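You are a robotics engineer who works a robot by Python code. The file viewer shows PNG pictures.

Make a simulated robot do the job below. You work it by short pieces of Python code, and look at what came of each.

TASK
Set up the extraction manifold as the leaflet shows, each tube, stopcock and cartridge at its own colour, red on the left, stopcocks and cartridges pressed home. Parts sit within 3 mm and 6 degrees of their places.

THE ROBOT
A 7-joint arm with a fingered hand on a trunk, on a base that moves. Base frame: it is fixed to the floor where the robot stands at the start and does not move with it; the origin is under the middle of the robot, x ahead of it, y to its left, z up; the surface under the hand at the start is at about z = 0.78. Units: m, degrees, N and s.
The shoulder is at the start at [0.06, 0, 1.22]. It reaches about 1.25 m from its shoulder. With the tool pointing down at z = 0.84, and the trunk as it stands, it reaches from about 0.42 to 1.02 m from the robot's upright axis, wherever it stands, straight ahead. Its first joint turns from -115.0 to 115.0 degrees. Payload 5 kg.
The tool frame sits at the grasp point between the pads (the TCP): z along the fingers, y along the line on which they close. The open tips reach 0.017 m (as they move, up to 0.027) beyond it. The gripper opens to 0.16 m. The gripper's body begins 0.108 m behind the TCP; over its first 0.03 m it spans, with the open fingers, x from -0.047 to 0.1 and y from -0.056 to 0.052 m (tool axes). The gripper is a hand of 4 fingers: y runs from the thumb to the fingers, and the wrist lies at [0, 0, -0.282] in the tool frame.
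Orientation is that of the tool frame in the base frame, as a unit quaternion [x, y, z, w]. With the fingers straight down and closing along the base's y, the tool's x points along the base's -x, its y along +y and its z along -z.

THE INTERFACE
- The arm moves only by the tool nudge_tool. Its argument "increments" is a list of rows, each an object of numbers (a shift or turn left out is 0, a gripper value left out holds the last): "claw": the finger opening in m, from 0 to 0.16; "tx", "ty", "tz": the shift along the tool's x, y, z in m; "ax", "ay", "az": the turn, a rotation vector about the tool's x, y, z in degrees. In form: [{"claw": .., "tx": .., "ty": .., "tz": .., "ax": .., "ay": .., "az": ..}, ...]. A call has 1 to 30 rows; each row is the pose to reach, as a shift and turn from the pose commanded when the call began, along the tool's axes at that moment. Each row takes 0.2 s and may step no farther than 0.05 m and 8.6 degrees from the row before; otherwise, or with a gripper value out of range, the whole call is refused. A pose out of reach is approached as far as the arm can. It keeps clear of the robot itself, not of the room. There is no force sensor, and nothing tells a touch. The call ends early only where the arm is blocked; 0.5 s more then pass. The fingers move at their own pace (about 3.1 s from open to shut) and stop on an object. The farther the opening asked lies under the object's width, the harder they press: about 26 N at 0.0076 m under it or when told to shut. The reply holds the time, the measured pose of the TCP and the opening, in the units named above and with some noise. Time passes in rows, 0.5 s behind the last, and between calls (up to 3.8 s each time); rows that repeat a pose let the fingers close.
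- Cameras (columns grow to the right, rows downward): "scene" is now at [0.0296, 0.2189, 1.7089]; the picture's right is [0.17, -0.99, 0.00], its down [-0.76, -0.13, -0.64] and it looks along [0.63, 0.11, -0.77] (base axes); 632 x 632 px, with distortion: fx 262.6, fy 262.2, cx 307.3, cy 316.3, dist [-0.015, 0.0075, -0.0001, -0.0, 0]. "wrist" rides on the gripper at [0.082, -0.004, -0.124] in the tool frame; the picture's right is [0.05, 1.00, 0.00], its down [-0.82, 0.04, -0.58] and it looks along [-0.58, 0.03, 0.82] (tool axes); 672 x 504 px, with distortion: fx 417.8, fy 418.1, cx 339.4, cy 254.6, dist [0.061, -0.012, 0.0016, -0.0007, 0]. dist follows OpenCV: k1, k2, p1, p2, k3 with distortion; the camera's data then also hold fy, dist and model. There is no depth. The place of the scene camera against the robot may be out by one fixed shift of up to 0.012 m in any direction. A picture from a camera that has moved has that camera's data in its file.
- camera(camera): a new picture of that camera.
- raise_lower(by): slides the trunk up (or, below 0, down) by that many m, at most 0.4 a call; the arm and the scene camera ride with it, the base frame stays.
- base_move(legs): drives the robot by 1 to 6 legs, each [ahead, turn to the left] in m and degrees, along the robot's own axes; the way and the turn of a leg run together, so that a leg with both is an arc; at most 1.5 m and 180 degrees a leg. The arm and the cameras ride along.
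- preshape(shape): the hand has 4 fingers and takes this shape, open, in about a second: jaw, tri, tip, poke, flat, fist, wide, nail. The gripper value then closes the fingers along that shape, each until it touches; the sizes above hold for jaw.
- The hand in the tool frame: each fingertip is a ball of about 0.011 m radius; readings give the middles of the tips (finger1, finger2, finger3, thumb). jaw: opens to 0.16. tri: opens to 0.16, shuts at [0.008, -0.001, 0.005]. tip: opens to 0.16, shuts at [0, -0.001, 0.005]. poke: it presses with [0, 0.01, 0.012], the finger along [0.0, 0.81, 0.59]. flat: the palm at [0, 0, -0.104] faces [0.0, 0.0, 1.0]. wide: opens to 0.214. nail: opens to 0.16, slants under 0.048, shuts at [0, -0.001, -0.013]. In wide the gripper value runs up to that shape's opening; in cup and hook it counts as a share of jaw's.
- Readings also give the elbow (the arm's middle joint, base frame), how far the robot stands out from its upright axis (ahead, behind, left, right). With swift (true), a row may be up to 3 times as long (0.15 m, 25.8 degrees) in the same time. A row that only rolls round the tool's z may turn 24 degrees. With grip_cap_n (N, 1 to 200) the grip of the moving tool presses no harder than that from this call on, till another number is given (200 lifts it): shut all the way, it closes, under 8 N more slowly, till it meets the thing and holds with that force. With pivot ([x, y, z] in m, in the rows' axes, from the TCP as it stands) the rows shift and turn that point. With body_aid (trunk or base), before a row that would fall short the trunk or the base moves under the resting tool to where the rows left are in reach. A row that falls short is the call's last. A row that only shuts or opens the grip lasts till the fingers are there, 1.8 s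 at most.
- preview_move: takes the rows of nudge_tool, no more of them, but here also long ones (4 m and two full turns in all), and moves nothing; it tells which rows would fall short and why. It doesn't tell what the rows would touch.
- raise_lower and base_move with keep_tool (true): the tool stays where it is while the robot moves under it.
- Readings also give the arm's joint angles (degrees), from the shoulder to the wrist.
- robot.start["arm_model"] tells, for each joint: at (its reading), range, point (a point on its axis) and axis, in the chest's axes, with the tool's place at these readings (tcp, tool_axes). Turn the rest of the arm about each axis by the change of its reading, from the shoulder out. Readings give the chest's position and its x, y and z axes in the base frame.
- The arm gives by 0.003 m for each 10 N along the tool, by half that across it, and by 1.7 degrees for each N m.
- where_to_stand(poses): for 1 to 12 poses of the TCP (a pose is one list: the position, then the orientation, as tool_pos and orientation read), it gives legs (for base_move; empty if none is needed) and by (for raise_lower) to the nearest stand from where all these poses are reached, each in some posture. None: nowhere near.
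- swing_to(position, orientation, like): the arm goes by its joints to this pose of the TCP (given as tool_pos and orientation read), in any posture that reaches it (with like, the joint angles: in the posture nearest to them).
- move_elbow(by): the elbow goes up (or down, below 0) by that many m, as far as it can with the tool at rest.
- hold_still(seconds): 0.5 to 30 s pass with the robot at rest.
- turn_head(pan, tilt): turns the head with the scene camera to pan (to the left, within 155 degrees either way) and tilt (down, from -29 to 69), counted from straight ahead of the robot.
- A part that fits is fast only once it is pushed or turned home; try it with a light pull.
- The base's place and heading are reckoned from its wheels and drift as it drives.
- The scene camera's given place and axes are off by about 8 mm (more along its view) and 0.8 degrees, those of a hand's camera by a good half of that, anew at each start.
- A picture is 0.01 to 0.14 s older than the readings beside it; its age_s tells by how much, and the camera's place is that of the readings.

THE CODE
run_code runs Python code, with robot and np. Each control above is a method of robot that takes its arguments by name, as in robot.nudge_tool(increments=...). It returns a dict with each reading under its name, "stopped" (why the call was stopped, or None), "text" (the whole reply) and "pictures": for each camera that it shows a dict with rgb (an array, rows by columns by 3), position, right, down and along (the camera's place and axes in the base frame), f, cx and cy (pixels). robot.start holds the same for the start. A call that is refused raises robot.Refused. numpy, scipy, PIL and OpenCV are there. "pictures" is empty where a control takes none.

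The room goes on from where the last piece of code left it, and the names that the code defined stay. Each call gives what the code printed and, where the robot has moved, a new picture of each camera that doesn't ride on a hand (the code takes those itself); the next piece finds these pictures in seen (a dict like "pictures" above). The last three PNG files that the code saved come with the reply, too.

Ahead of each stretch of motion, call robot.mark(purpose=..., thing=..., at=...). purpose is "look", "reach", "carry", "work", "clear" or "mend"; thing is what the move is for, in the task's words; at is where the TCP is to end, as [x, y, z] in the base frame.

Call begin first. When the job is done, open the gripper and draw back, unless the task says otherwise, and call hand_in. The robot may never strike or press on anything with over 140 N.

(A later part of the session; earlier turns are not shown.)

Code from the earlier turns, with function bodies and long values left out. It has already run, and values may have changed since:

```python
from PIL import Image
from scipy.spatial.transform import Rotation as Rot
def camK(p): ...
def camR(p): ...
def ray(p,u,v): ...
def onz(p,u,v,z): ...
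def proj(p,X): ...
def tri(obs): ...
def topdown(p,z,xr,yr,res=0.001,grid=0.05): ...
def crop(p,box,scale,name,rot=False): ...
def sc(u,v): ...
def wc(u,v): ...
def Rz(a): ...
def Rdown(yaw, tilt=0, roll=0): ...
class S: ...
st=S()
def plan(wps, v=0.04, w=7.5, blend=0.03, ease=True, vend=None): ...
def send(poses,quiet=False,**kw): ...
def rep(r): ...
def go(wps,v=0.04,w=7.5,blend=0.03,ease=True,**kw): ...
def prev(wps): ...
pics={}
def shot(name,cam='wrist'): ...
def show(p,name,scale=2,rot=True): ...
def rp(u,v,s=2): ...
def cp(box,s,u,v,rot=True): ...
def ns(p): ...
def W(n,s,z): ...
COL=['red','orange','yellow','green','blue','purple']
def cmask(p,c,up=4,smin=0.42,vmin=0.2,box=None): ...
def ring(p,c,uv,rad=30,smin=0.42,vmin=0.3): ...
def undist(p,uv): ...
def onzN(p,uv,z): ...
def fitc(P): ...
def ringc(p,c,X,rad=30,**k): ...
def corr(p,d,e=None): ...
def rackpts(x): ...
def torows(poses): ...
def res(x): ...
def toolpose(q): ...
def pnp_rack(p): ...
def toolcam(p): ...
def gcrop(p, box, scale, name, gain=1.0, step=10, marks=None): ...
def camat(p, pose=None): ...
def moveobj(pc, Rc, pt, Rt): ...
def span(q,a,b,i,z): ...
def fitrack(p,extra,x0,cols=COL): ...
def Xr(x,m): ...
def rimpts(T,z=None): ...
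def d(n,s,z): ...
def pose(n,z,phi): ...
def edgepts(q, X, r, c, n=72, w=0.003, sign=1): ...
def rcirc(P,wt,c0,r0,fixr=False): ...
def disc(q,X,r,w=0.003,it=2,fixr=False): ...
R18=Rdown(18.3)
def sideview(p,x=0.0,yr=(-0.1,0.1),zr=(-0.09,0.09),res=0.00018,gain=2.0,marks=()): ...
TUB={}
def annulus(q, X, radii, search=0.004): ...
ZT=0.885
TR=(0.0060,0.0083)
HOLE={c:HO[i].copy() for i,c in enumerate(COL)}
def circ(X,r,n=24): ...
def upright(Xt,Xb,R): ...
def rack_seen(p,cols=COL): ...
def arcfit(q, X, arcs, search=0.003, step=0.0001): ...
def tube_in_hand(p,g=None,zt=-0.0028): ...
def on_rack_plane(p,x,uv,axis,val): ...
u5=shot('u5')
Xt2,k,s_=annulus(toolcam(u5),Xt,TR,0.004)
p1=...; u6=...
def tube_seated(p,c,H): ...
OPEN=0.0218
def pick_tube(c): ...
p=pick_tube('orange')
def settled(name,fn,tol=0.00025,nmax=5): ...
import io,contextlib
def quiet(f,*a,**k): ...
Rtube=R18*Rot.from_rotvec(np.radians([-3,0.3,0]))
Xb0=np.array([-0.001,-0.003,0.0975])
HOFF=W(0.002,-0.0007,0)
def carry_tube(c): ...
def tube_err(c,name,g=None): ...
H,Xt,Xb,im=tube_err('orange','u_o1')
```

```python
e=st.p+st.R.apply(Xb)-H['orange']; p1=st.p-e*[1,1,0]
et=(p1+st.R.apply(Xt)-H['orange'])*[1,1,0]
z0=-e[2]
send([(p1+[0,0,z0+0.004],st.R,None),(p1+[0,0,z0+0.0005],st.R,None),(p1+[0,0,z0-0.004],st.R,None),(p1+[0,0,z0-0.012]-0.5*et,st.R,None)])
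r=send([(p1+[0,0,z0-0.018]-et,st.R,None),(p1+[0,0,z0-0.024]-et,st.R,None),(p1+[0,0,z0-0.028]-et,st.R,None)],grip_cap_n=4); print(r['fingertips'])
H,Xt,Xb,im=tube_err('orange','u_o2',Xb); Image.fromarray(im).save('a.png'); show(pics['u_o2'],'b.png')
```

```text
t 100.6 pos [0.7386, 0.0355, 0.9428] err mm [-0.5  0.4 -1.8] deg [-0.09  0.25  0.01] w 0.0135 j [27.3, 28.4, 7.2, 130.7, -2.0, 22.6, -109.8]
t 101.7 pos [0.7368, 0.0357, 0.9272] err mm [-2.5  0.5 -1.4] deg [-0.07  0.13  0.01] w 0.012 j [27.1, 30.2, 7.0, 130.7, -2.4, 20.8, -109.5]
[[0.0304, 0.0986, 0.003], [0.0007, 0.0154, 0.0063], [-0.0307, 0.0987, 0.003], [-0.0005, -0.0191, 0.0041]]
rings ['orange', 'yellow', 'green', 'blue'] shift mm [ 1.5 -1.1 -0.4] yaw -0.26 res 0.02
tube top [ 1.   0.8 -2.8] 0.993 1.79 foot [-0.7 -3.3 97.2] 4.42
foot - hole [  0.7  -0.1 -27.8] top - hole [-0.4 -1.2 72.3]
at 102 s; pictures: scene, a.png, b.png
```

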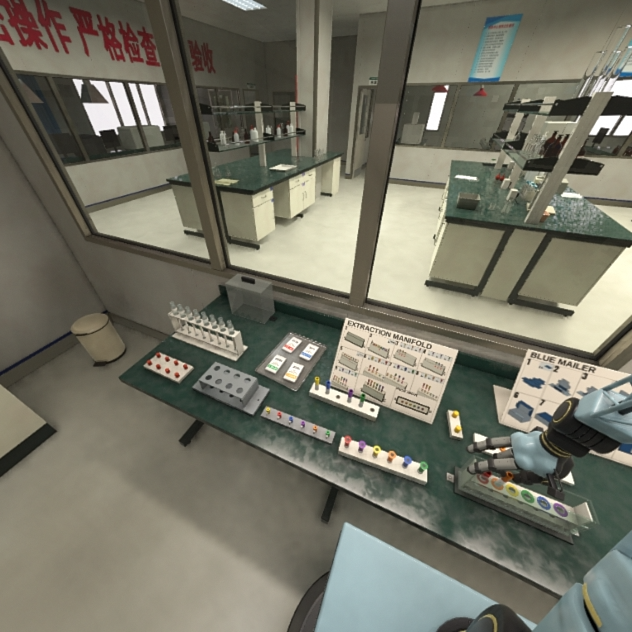

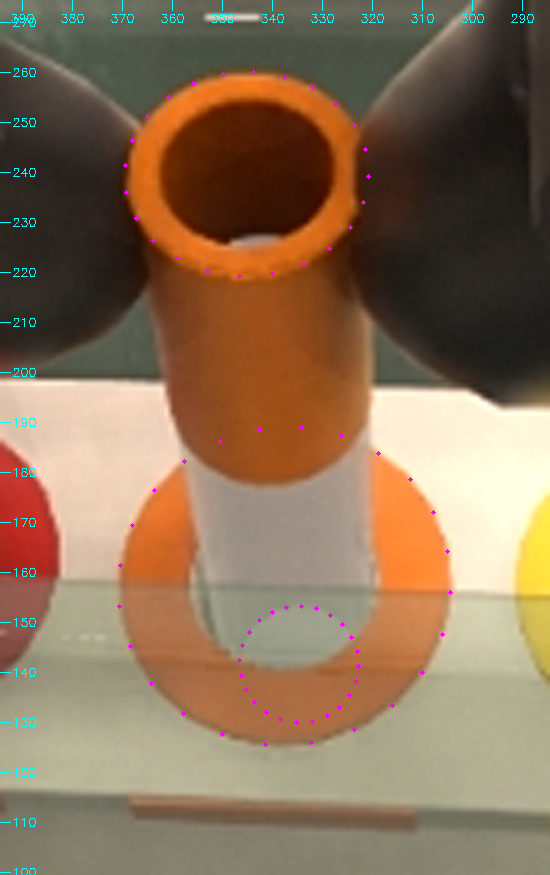

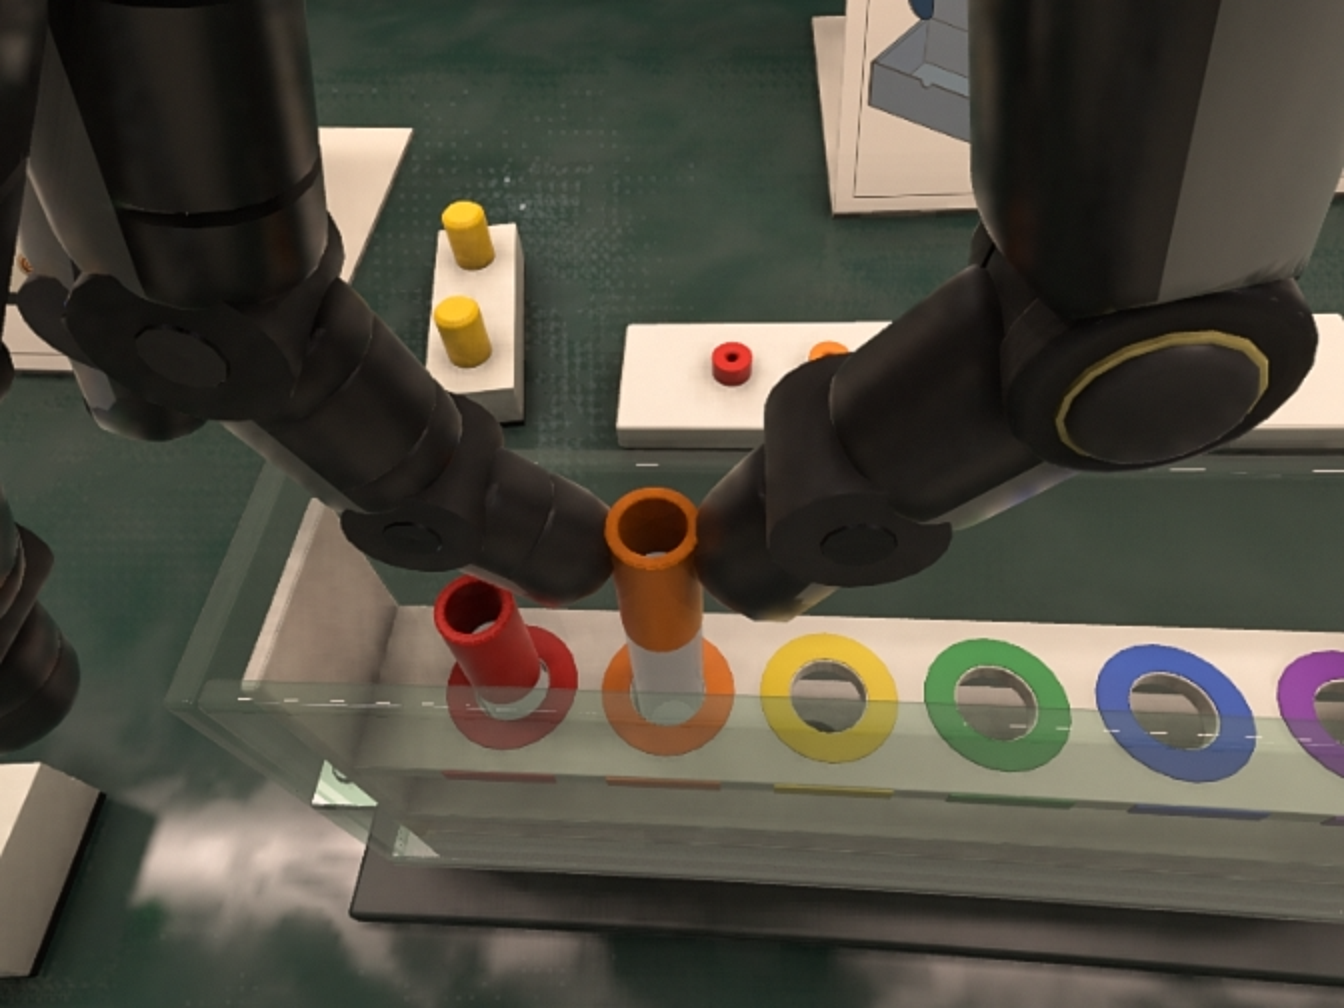

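```python
def finish_tube(c,H,Xt,Xb,depth=0.0435):
    eb=st.p+st.R.apply(Xb)-H[c]; et=st.p+st.R.apply(Xt)-H[c]
    p1=st.p-(0.5*eb+0.5*et)*[1,1,0]; dz=-depth-eb[2]
    r=send([(p1+[0,0,dz*f],st.R,None) for f in (0.35,0.65,0.85,1.0)]); print(r['fingertips'])
    p=shot('uf_'+c); Xt2,k,s_=annulus(toolcam(p),Xt,TR,0.004); print('top in hand moved',np.round((Xt2-Xt)*1000,1))
    show(p,'a.png')
    if np.linalg.norm(Xt2-Xt)>0.0012: return False
    release_tube(c); return True
def release_tube(c):
    robot.mark(purpose='clear',thing=c+' tube',at=list(st.p+[0,0,0.04]))
    p1=st.p.copy()
    r=send([(p1+[0,0,0.0003],st.R,0.017),(p1+[0,0,0.0015],st.R,0.0215),(p1+[0,0,0.006],st.R,OPEN),(p1+[0,0,0.02],st.R,OPEN),(p1+[0,0,0.04],st.R,OPEN)])
    p=shot('ur_'+c); show(p,'b.png')
    free=[k for k in COL if COL.index(k)>COL.index(c)] if COL.index(c)<3 else COL
    tube_seated(p,c,rack_seen(p,free))
finish_tube('orange',H,Xt,Xb)
```

```text
t 102.8 pos [0.7369, 0.035, 0.9131] err mm [-2.  -0.8  0.2] deg [-0.09  0.25  0.01] w 0.0117 j [26.8, 32.1, 6.7, 130.6, -2.8, 19.1, -109.2]
[[0.0301, 0.1038, 0.0001], [0.0007, 0.0154, 0.0063], [-0.0303, 0.1044, 0.0003], [-0.0005, -0.0191, 0.0041]]
top in hand moved [ 0.1 -0.   0. ]
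t 104.7 pos [0.7391, 0.0346, 0.9534] err mm [ 0.2 -1.2  0.5] deg [-0.07  0.13  0.01] w 0.0197 j [27.9, 27.3, 7.9, 130.5, -2.4, 23.9, -109.4]
rings ['yellow', 'green', 'blue'] shift mm [ 0.1  0.9 -0.9] yaw -0.3 res 0.02
orange top - hole (by size) [-0.9  0.  40.8] (if upright) [-0.   0.2 38.8] 1.74
at 105 s; pictures: scene, a.png, b.png
```

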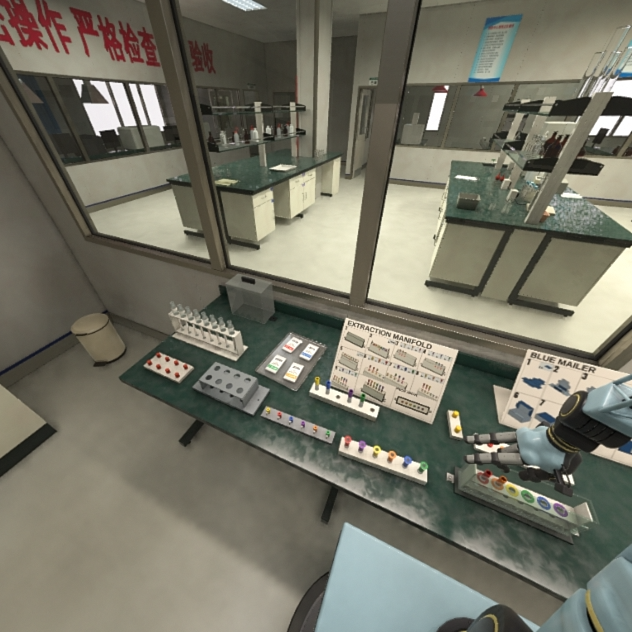

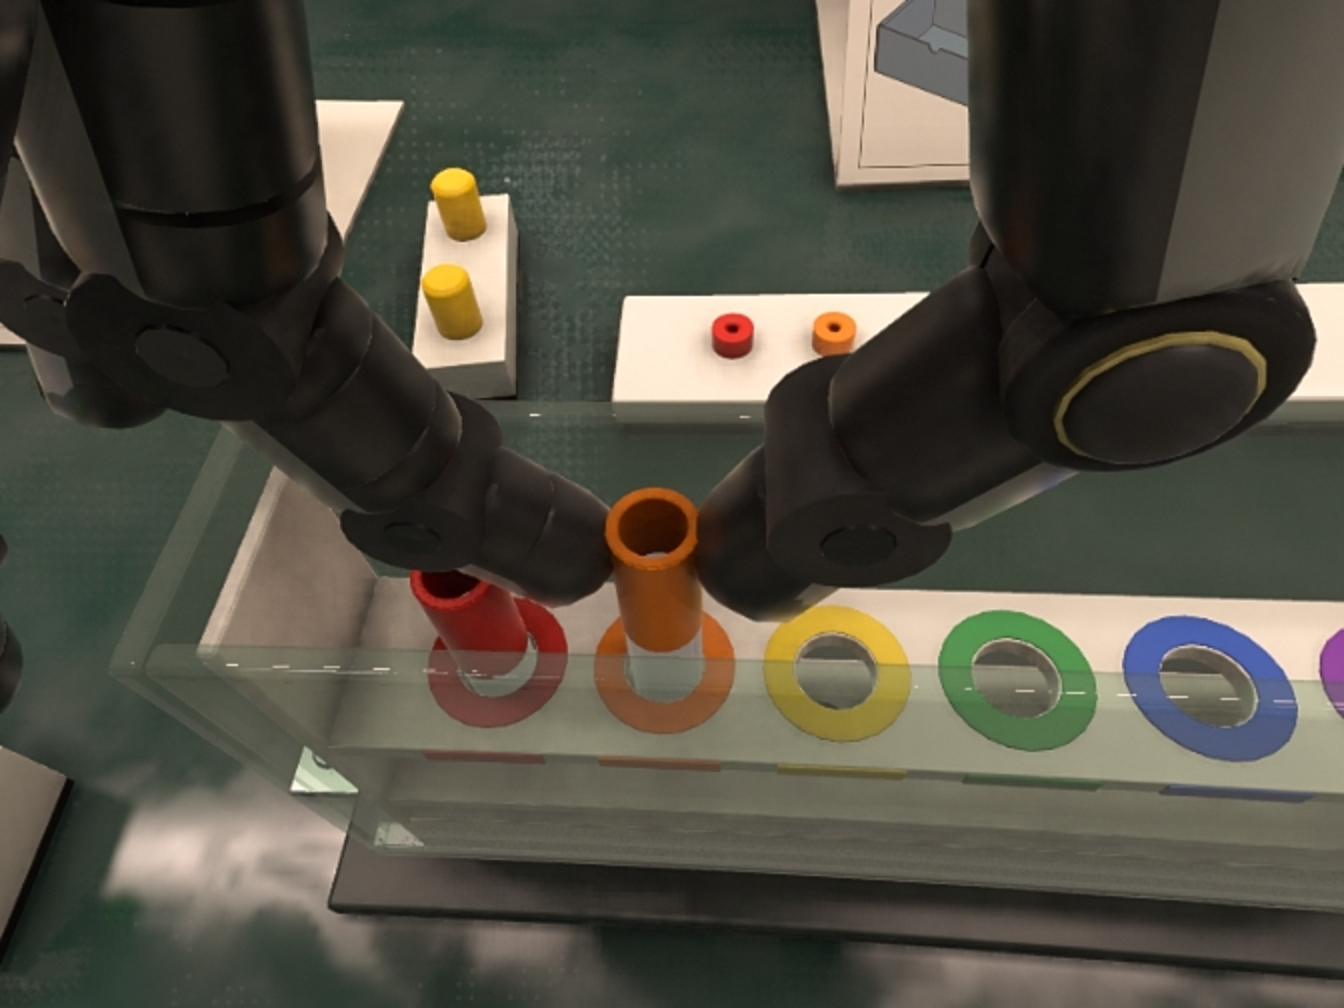

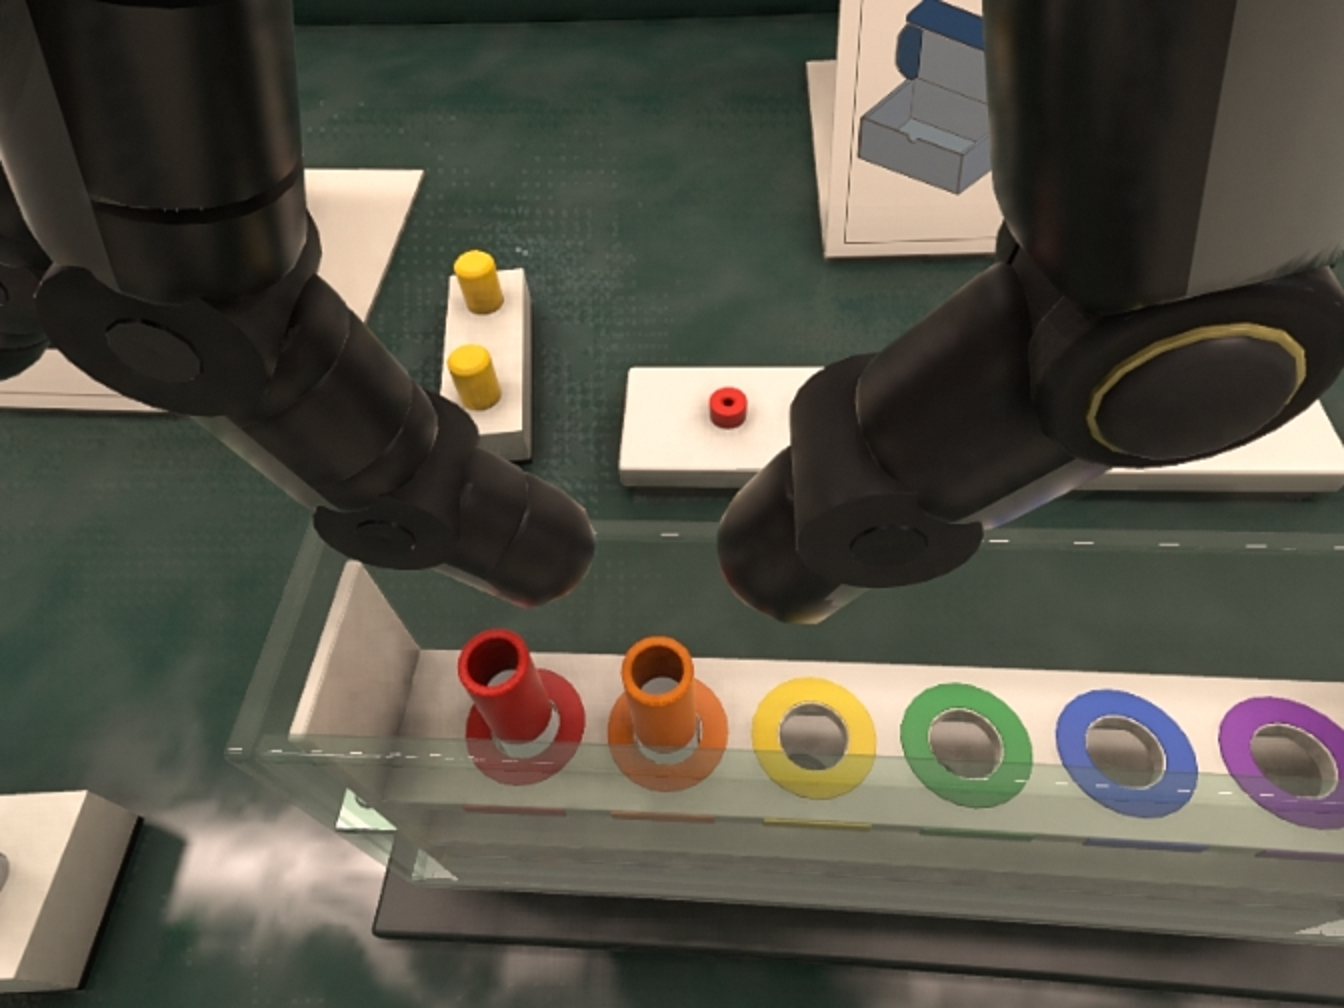

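```python
ZTH=-0.001
def pick_tube(c):
    robot.mark(purpose='reach',thing=c+' tube',at=list(TUB[c]+[0,0,-0.0007]))
    hov=TUB[c]+[0,0,0.032]
    go([(st.p+W(0.015,0.05,0.03),R18,OPEN),(hov+W(-0.01,-0.05,0.04),R18,OPEN),(hov,R18,OPEN,0.03)],v=0.048,blend=0.04)
    out={}
    def fn(p): out['a']=annulus(camat(p),TUB[c],TR,0.005); print(' ',ns(out['a'][0])); return out['a'][0]
    p,X=settled('pt_'+c,fn,0.0004); X,k,s_=out['a']; print('tube',ns(X),round(k,3),round(s_,2))
    assert s_>1.0 and abs(k-1)<0.04
    tgt=X+[0,0,-0.0007]
    send([(tgt+[0,0,0.021],R18,None),(tgt+[0,0,0.009],R18,None),(tgt+[0,0,0.002],R18,None),(tgt,R18,None)])
    r=send([(st.p,st.R,0.008)],grip_cap_n=3); print(r['fingertips'])
    p=shot('pg_'+c); print(annulus(toolcam(p),[0,0,ZTH],TR,0.004)); return p
_tih=tube_in_hand
def tube_in_hand(p,g=None,zt=None): return _tih(p,g,ZTH if zt is None else zt)
Xb0=np.array([-0.001,-0.003,0.099]); HOFF=W(0.0015,-0.001,0)
p=pick_tube('yellow'); show(p,'c.png')
```

```text
t 108.6 pos [0.6616, 0.6661, 0.9176] err mm [-0.7 -1.   0.6] deg [ 0.13 -0.09  0.  ] w 0.0198 j [-34.4, 48.2, 7.7, 91.6, -9.0, 40.6, -44.4]
  [0.8371 0.4257 0.885 ]
  [0.8371 0.4257 0.885 ]
tube [0.8371 0.4257 0.885 ] 0.991 1.69
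t 109.6 pos [0.6602, 0.6675, 0.8844] err mm [-0.9  0.5  0.1] deg [ 0.13 -0.09  0.  ] w 0.0198 j [-34.7, 50.9, 7.5, 91.3, -9.4, 38.3, -44.0]
t 110.7 pos [0.6603, 0.6673, 0.8845] err mm [-0.8  0.3  0.2] deg [ 0.26 -0.19  0.  ] w 0.0113 j [-34.7, 50.9, 7.5, 91.3, -9.4, 38.2, -44.0]
[[0.0303, 0.115, -0.007], [0.0006, 0.0152, 0.0082], [-0.0299, 0.1161, -0.0082], [-0.0002, -0.0197, 0.0038]]
(array([ 0.00039759,  0.00054328, -0.001     ]), np.float64(0.9869954293093627), np.float64(1.7022683561685898))
at 111 s; pictures: scene, c.png
```

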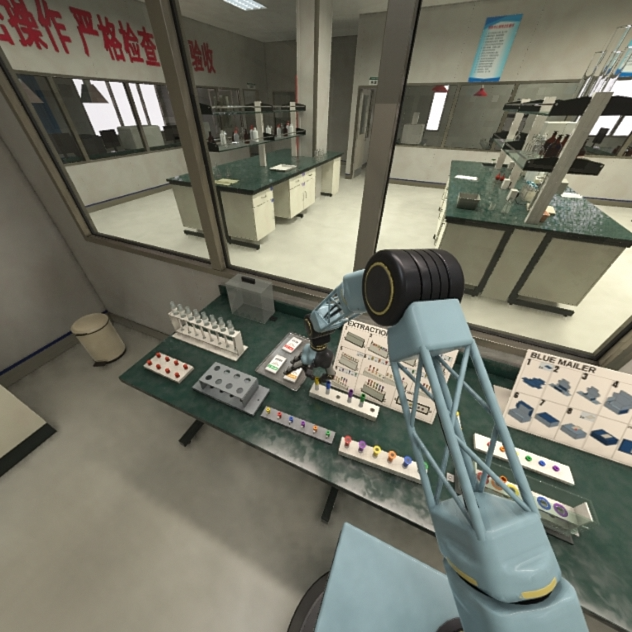

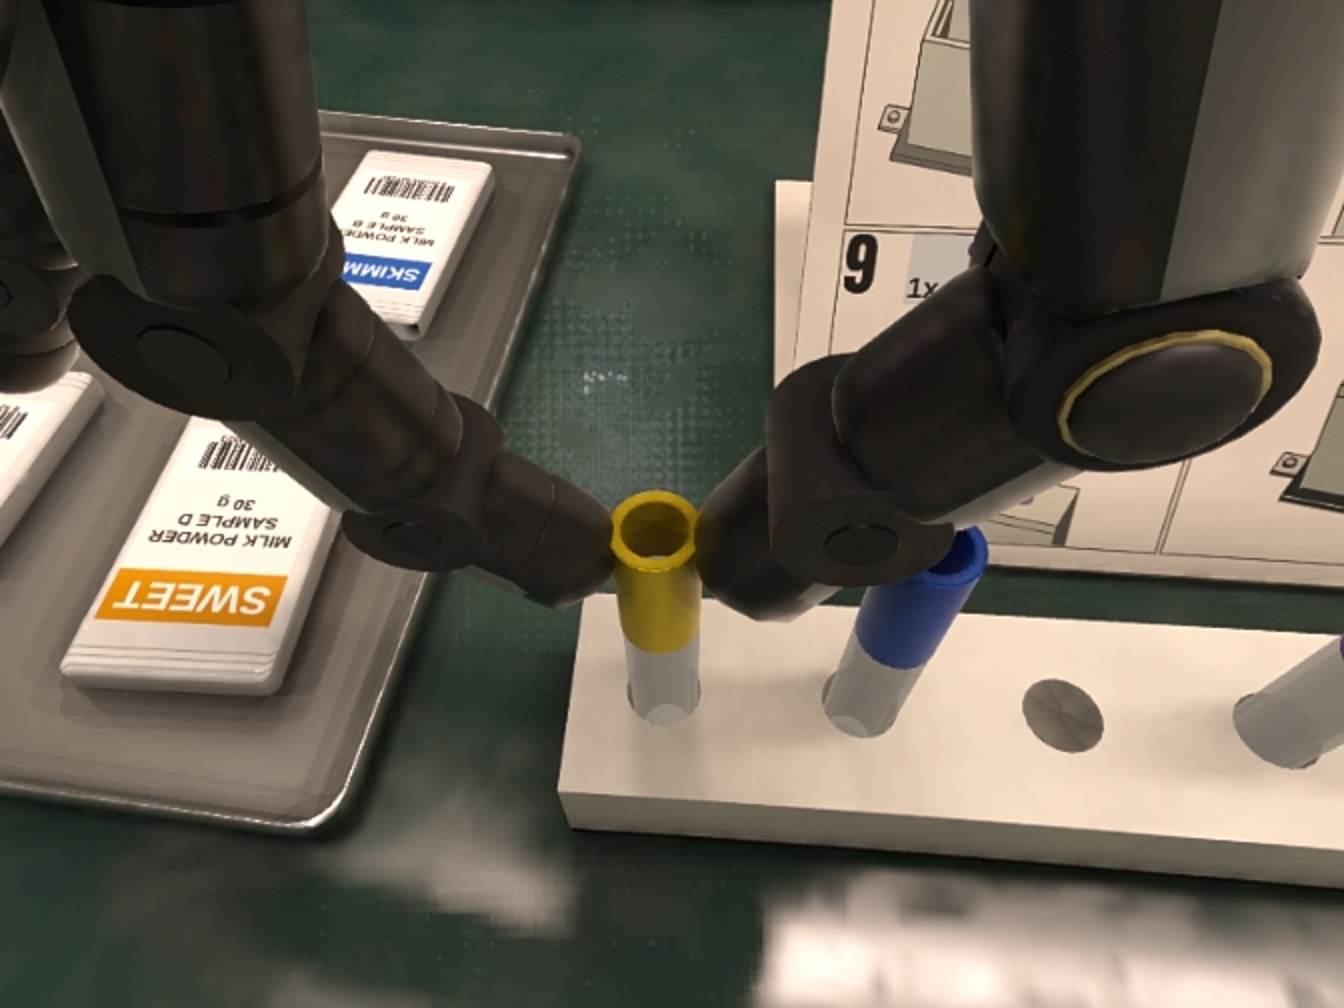

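```python
ZTH=-0.0005
carry_tube('yellow')
H,Xt,Xb,im=tube_err('yellow','u_y1'); Image.fromarray(im).save('a.png'); show(pics['u_y1'],'b.png')
```

```text
t 115.6 pos [0.7478, -0.0019, 0.9652] err mm [-2.2 -0.4 -1.3] deg [0.03 0.26 0.24] w 0.0108 j [29.6, 26.6, 5.1, 128.7, 0.6, 26.5, -116.3]
[[0.0297, 0.1106, -0.0042], [0.0006, 0.0152, 0.0082], [-0.0295, 0.1104, -0.0039], [-0.0002, -0.0197, 0.0038]]
rings ['yellow', 'green', 'blue', 'purple'] shift mm [ 1.5 -1.7  1.3] yaw -0.31 res 0.07
tube top [-0.5  0.6 -0.5] 0.989 1.76 foot [-1.6 -2.1 99.5] 5.33
foot - hole [0.2 1.6 6.3] top - hole [ -0.3  -0.9 106.3]
at 116 s; pictures: scene, a.png, b.png
```

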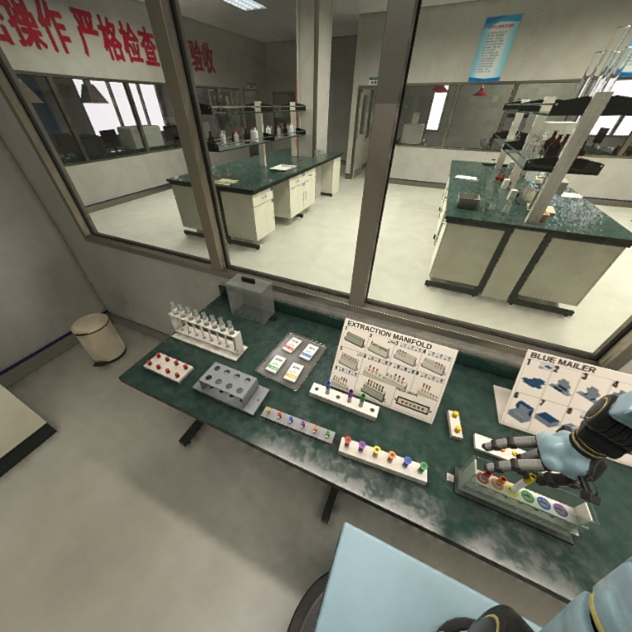

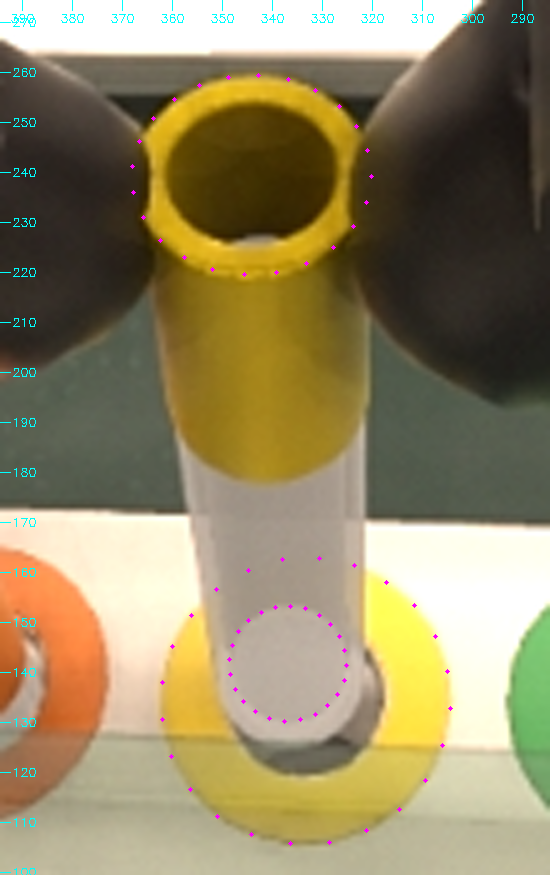

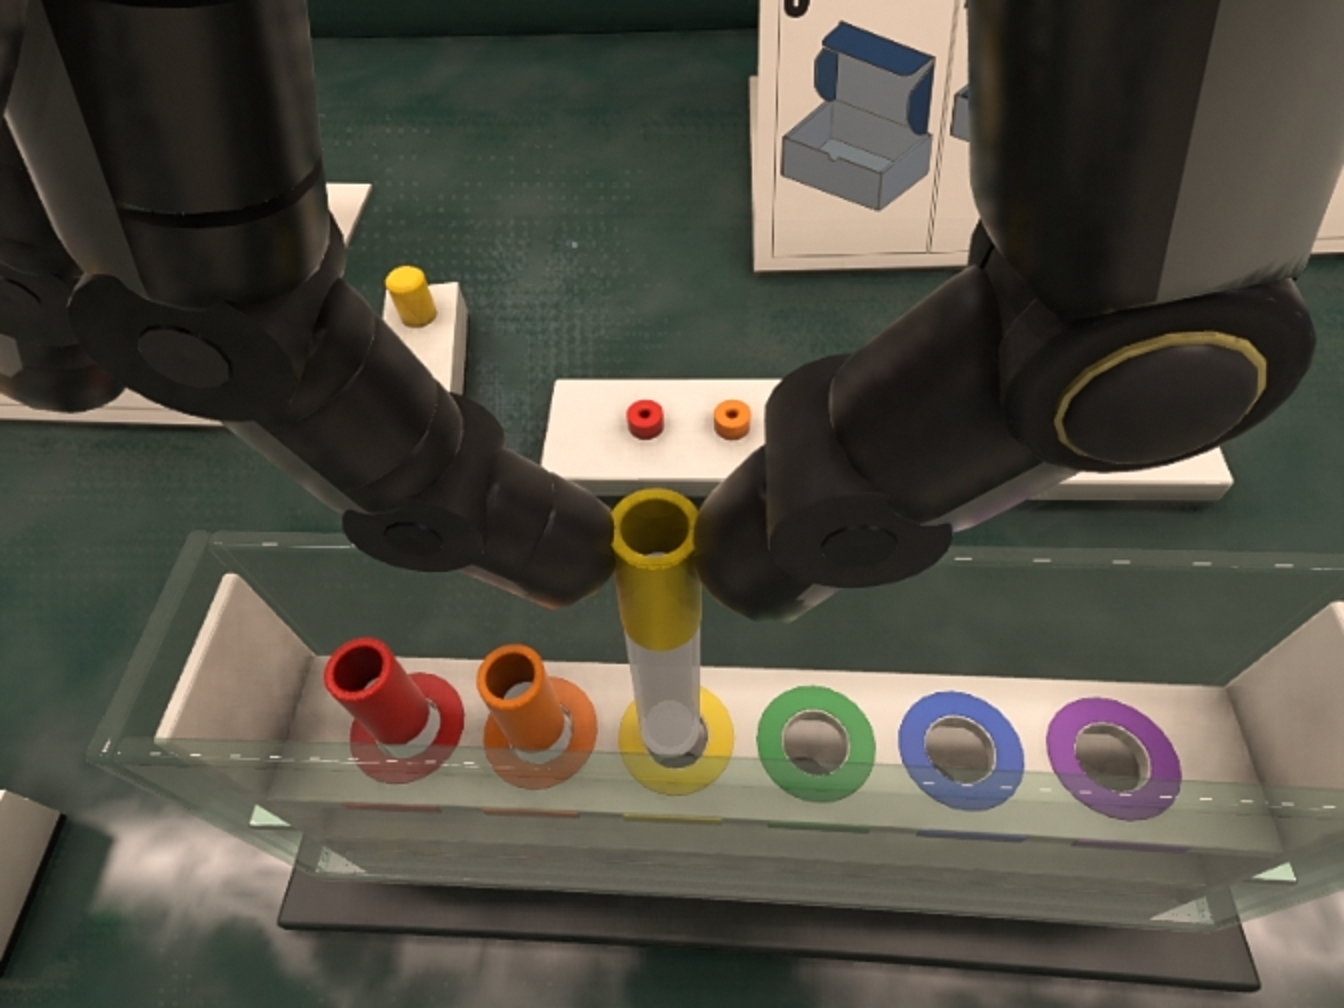

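```python
def enter_tube(c,H,Xt,Xb,minroll=2.2):
    Ru=upright(Xt,Xb,st.R); rv=(R18.inv()*Ru).as_rotvec(degrees=True); rv[0]=min(rv[0],-minroll); Ru=R18*Rot.from_rotvec(rv,degrees=True)
    p1=H[c]-Ru.apply(Xb); et=(p1+Ru.apply(Xt)-H[c])*[1,1,0]; print('roll',np.round(rv,2),'lean',np.round(ns(et)*1000,1))
    r=send([(p1+[0,0,0.0035],Ru,None),(p1+[0,0,0.001],Ru,None),(p1+[0,0,-0.003],Ru,None),(p1+[0,0,-0.011]-0.3*et,Ru,None),(p1+[0,0,-0.021]-0.6*et,Ru,None),(p1+[0,0,-0.028]-0.7*et,Ru,None)]); print(r['fingertips'])
    H,Xt2,Xb2,im=tube_err(c,'ue_'+c,Xb); Image.fromarray(im).save('c.png')
    return H,Xt2,Xb2,np.linalg.norm(Xt2-Xt)<0.0012
H,Xt,Xb,ok=enter_tube('yellow',H,Xt,Xb); print(ok)
```

```text
roll [-2.2   0.6   0.01] lean [-0.  -1.2  0. ]
t 117.3 pos [0.7488, -0.0003, 0.9324] err mm [-1.3  0.6  0.1] deg [0.2  0.12 0.01] w 0.0108 j [28.3, 30.5, 4.2, 128.7, -0.7, 22.6, -114.8]
[[0.0297, 0.1106, -0.0042], [0.0006, 0.0152, 0.0082], [-0.0295, 0.1104, -0.0039], [-0.0002, -0.0197, 0.0038]]
rings ['yellow', 'green', 'blue', 'purple'] shift mm [-0.3 -0.7  0.4] yaw -0.2 res 0.07
tube top [-0.5  0.6 -0.5] 0.989 1.75 foot [-0.4 -1.7 99.5] 3.27
foot - hole [  0.7   0.3 -27.1] top - hole [ 1.9 -1.3 72.9]
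True
at 117 s; pictures: scene, c.png
```

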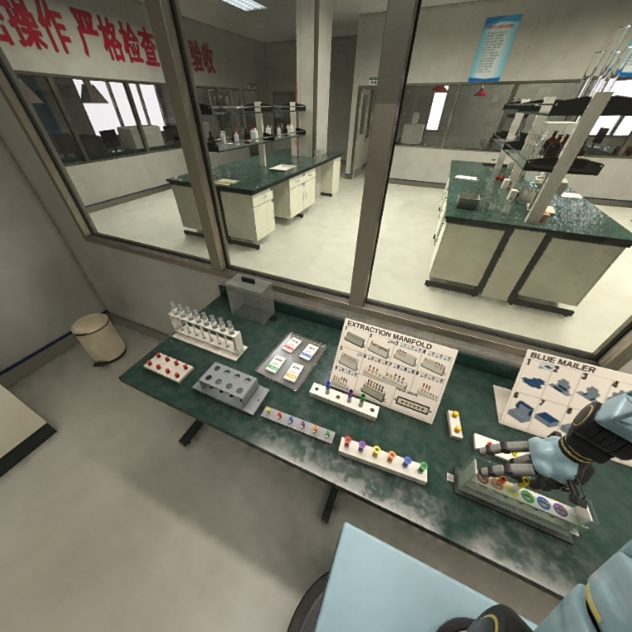

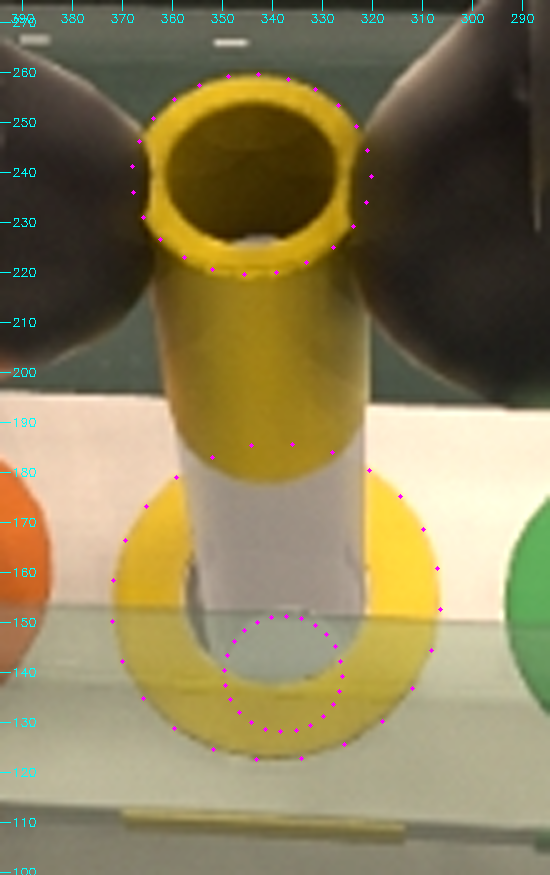

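```python
Xb=np.array([-0.0013,-0.0021,0.0995])
print(finish_tube('yellow',H,Xt,Xb,0.043))
```

```text
t 118.3 pos [0.7471, -0.001, 0.9141] err mm [-1.1 -0.2 -2.3] deg [0.18 0.23 0.13] w 0.0098 j [28.3, 32.3, 4.1, 128.9, -1.0, 20.6, -114.7]
[[0.0297, 0.1106, -0.0042], [0.0006, 0.0152, 0.0082], [-0.0295, 0.1104, -0.0039], [-0.0002, -0.0197, 0.0038]]
top in hand moved [0.3 0.1 0. ]
t 120.6 pos [0.7452, -0.0003, 0.9592] err mm [-3.   0.5  2.8] deg [0.22 0.01 0.13] w 0.0217 j [27.4, 27.2, 3.2, 129.0, 0.9, 25.5, -116.2]
rings ['green', 'blue', 'purple'] shift mm [ 0.4 -2.1 -2.1] yaw -0.29 res 0.04
yellow top - hole (by size) [ 0.1  0.5 40.6] (if upright) [-0.1  0.5 40.9] 1.89
True
at 121 s; pictures: scene, a.png, b.png
```

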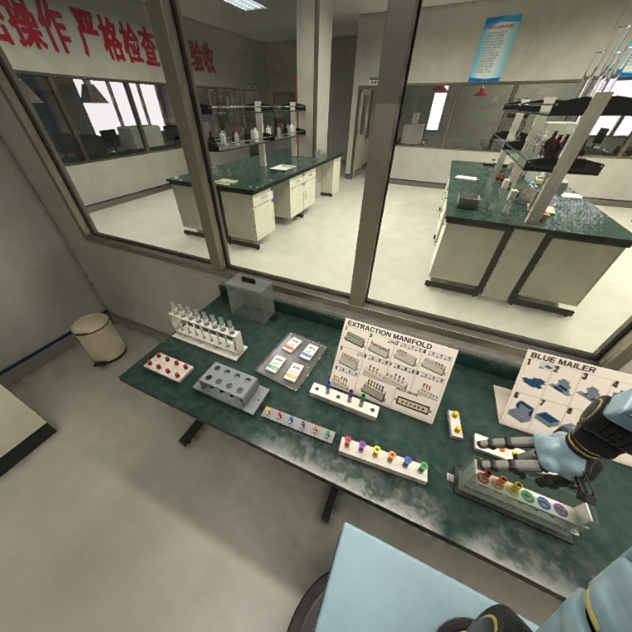

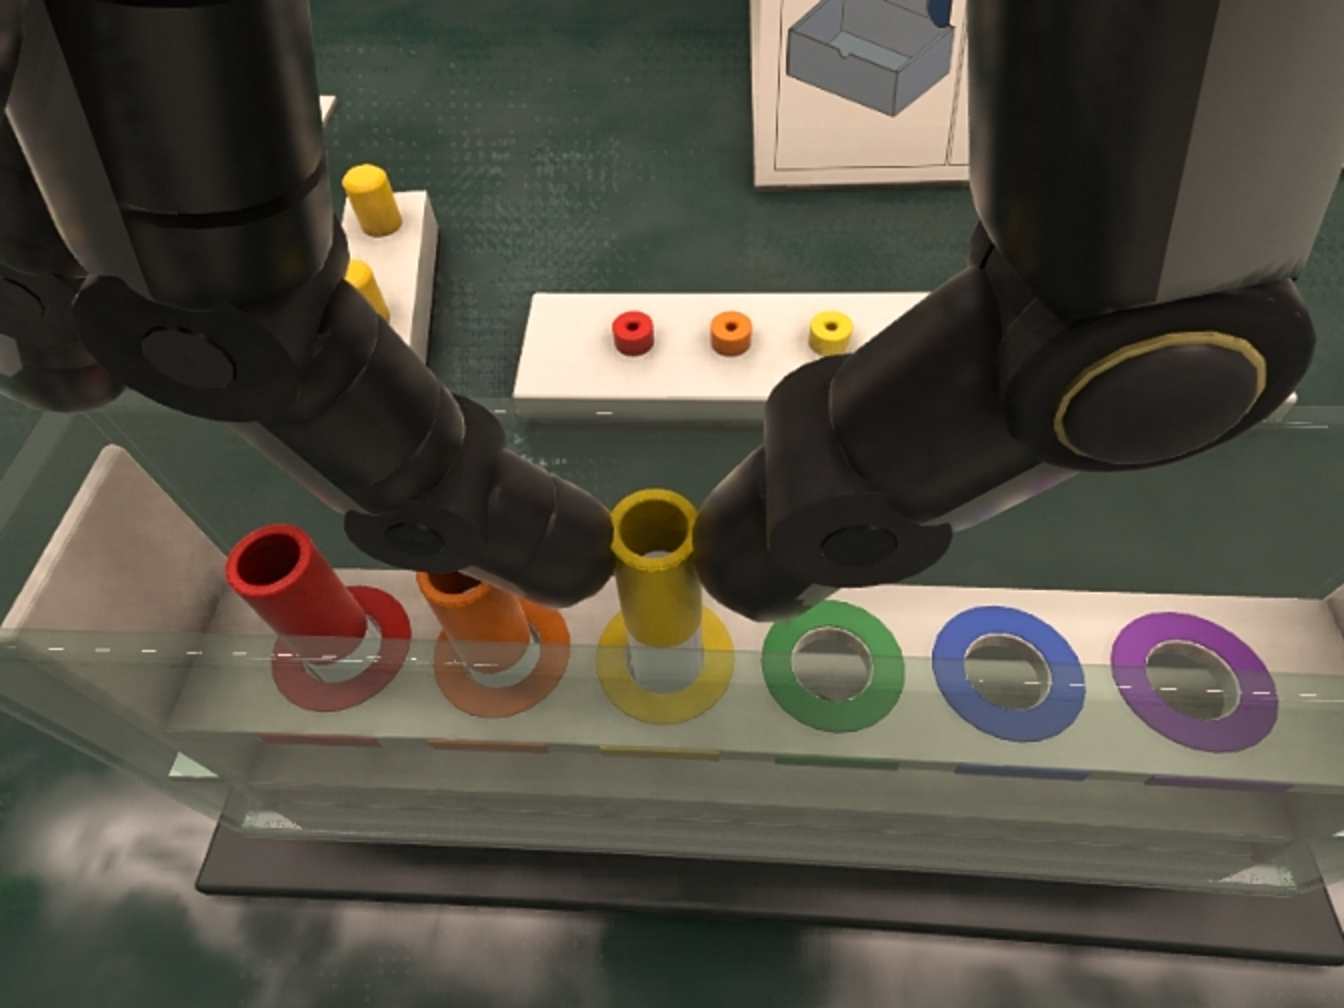

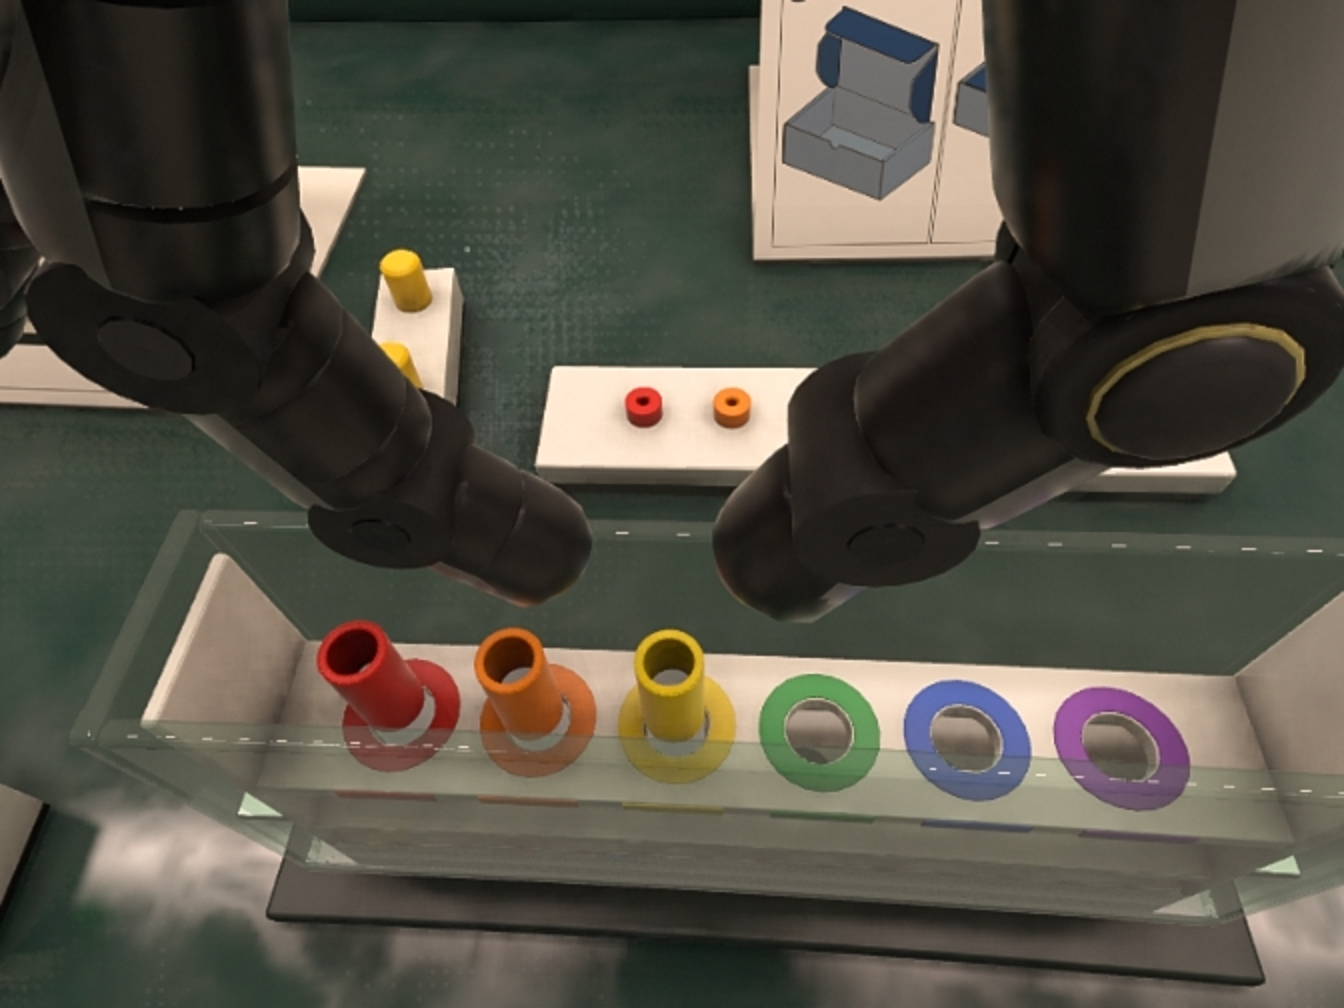

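```python
Rtube=R18*Rot.from_rotvec(np.radians([-2.3,0.5,0])); Xb0=np.array([-0.0013,-0.0025,0.0995]); HOFF=W(0.001,-0.0013,0.0005)
p=pick_tube('green'); show(p,'c.png')
Xg,k,s_=annulus(toolcam(p),[0,0,ZTH],TR,0.004)
if abs(Xg[0])<0.002 and abs(Xg[1])<0.0025 and 0.008<st.last['width']<0.015:
    carry_tube('green')
    H,Xt,Xb,im=tube_err('green','u_g1'); Image.fromarray(im).save('a.png'); show(pics['u_g1'],'b.png')
```

```text
t 123.8 pos [0.7172, 0.4904, 0.9173] err mm [-1.5  0.5  0.3] deg [-0.02  0.11  0.12] w 0.0217 j [-26.1, 40.5, 0.6, 108.4, -0.5, 31.1, -63.9]
  [0.8329 0.2401 0.885 ]
  [0.8329 0.2401 0.885 ]
tube [0.8329 0.2401 0.885 ] 0.989 1.51
t 125.0 pos [0.714, 0.489, 0.8824] err mm [-1.4 -0.5 -1.9] deg [-0.02  0.11  0.12] w 0.0217 j [-26.1, 43.4, 0.7, 108.7, -0.7, 27.9, -63.5]
t 126.1 pos [0.714, 0.4891, 0.8822] err mm [-1.4 -0.4 -2.1] deg [-0.02  0.11  0.12] w 0.0128 j [-26.1, 43.4, 0.7, 108.7, -0.8, 27.9, -63.5]
[[0.0301, 0.1175, -0.0088], [-0.0002, 0.018, 0.0054], [-0.0299, 0.1172, -0.0082], [-0.0004, -0.0188, 0.0045]]
(array([-0.00196443,  0.00082761, -0.0005    ]), np.float64(0.9921496296201093), np.float64(1.602751819580865))
t 130.4 pos [0.7578, -0.0378, 0.968] err mm [-3.6 -0.3  0.5] deg [-0.08  0.39  0.01] w 0.0127 j [25.9, 27.4, -3.1, 126.5, 6.3, 28.1, -125.2]
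[[0.0297, 0.1128, -0.0053], [-0.0002, 0.018, 0.0054], [-0.0301, 0.111, -0.0054], [-0.0004, -0.0188, 0.0045]]
rings ['red', 'orange', 'yellow', 'green', 'blue', 'purple'] shift mm [ 3.1 -0.8 -0.5] yaw -0.31 res 0.06
tube top [-2.7  0.9 -0.5] 0.991 1.6 foot [-3.5 -1.3 99.5] 5.84
foot - hole [0.2 0.7 9.1] top - hole [  0.3  -1.1 109.1]
at 130 s; pictures: scene, c.png, a.png, b.png
```

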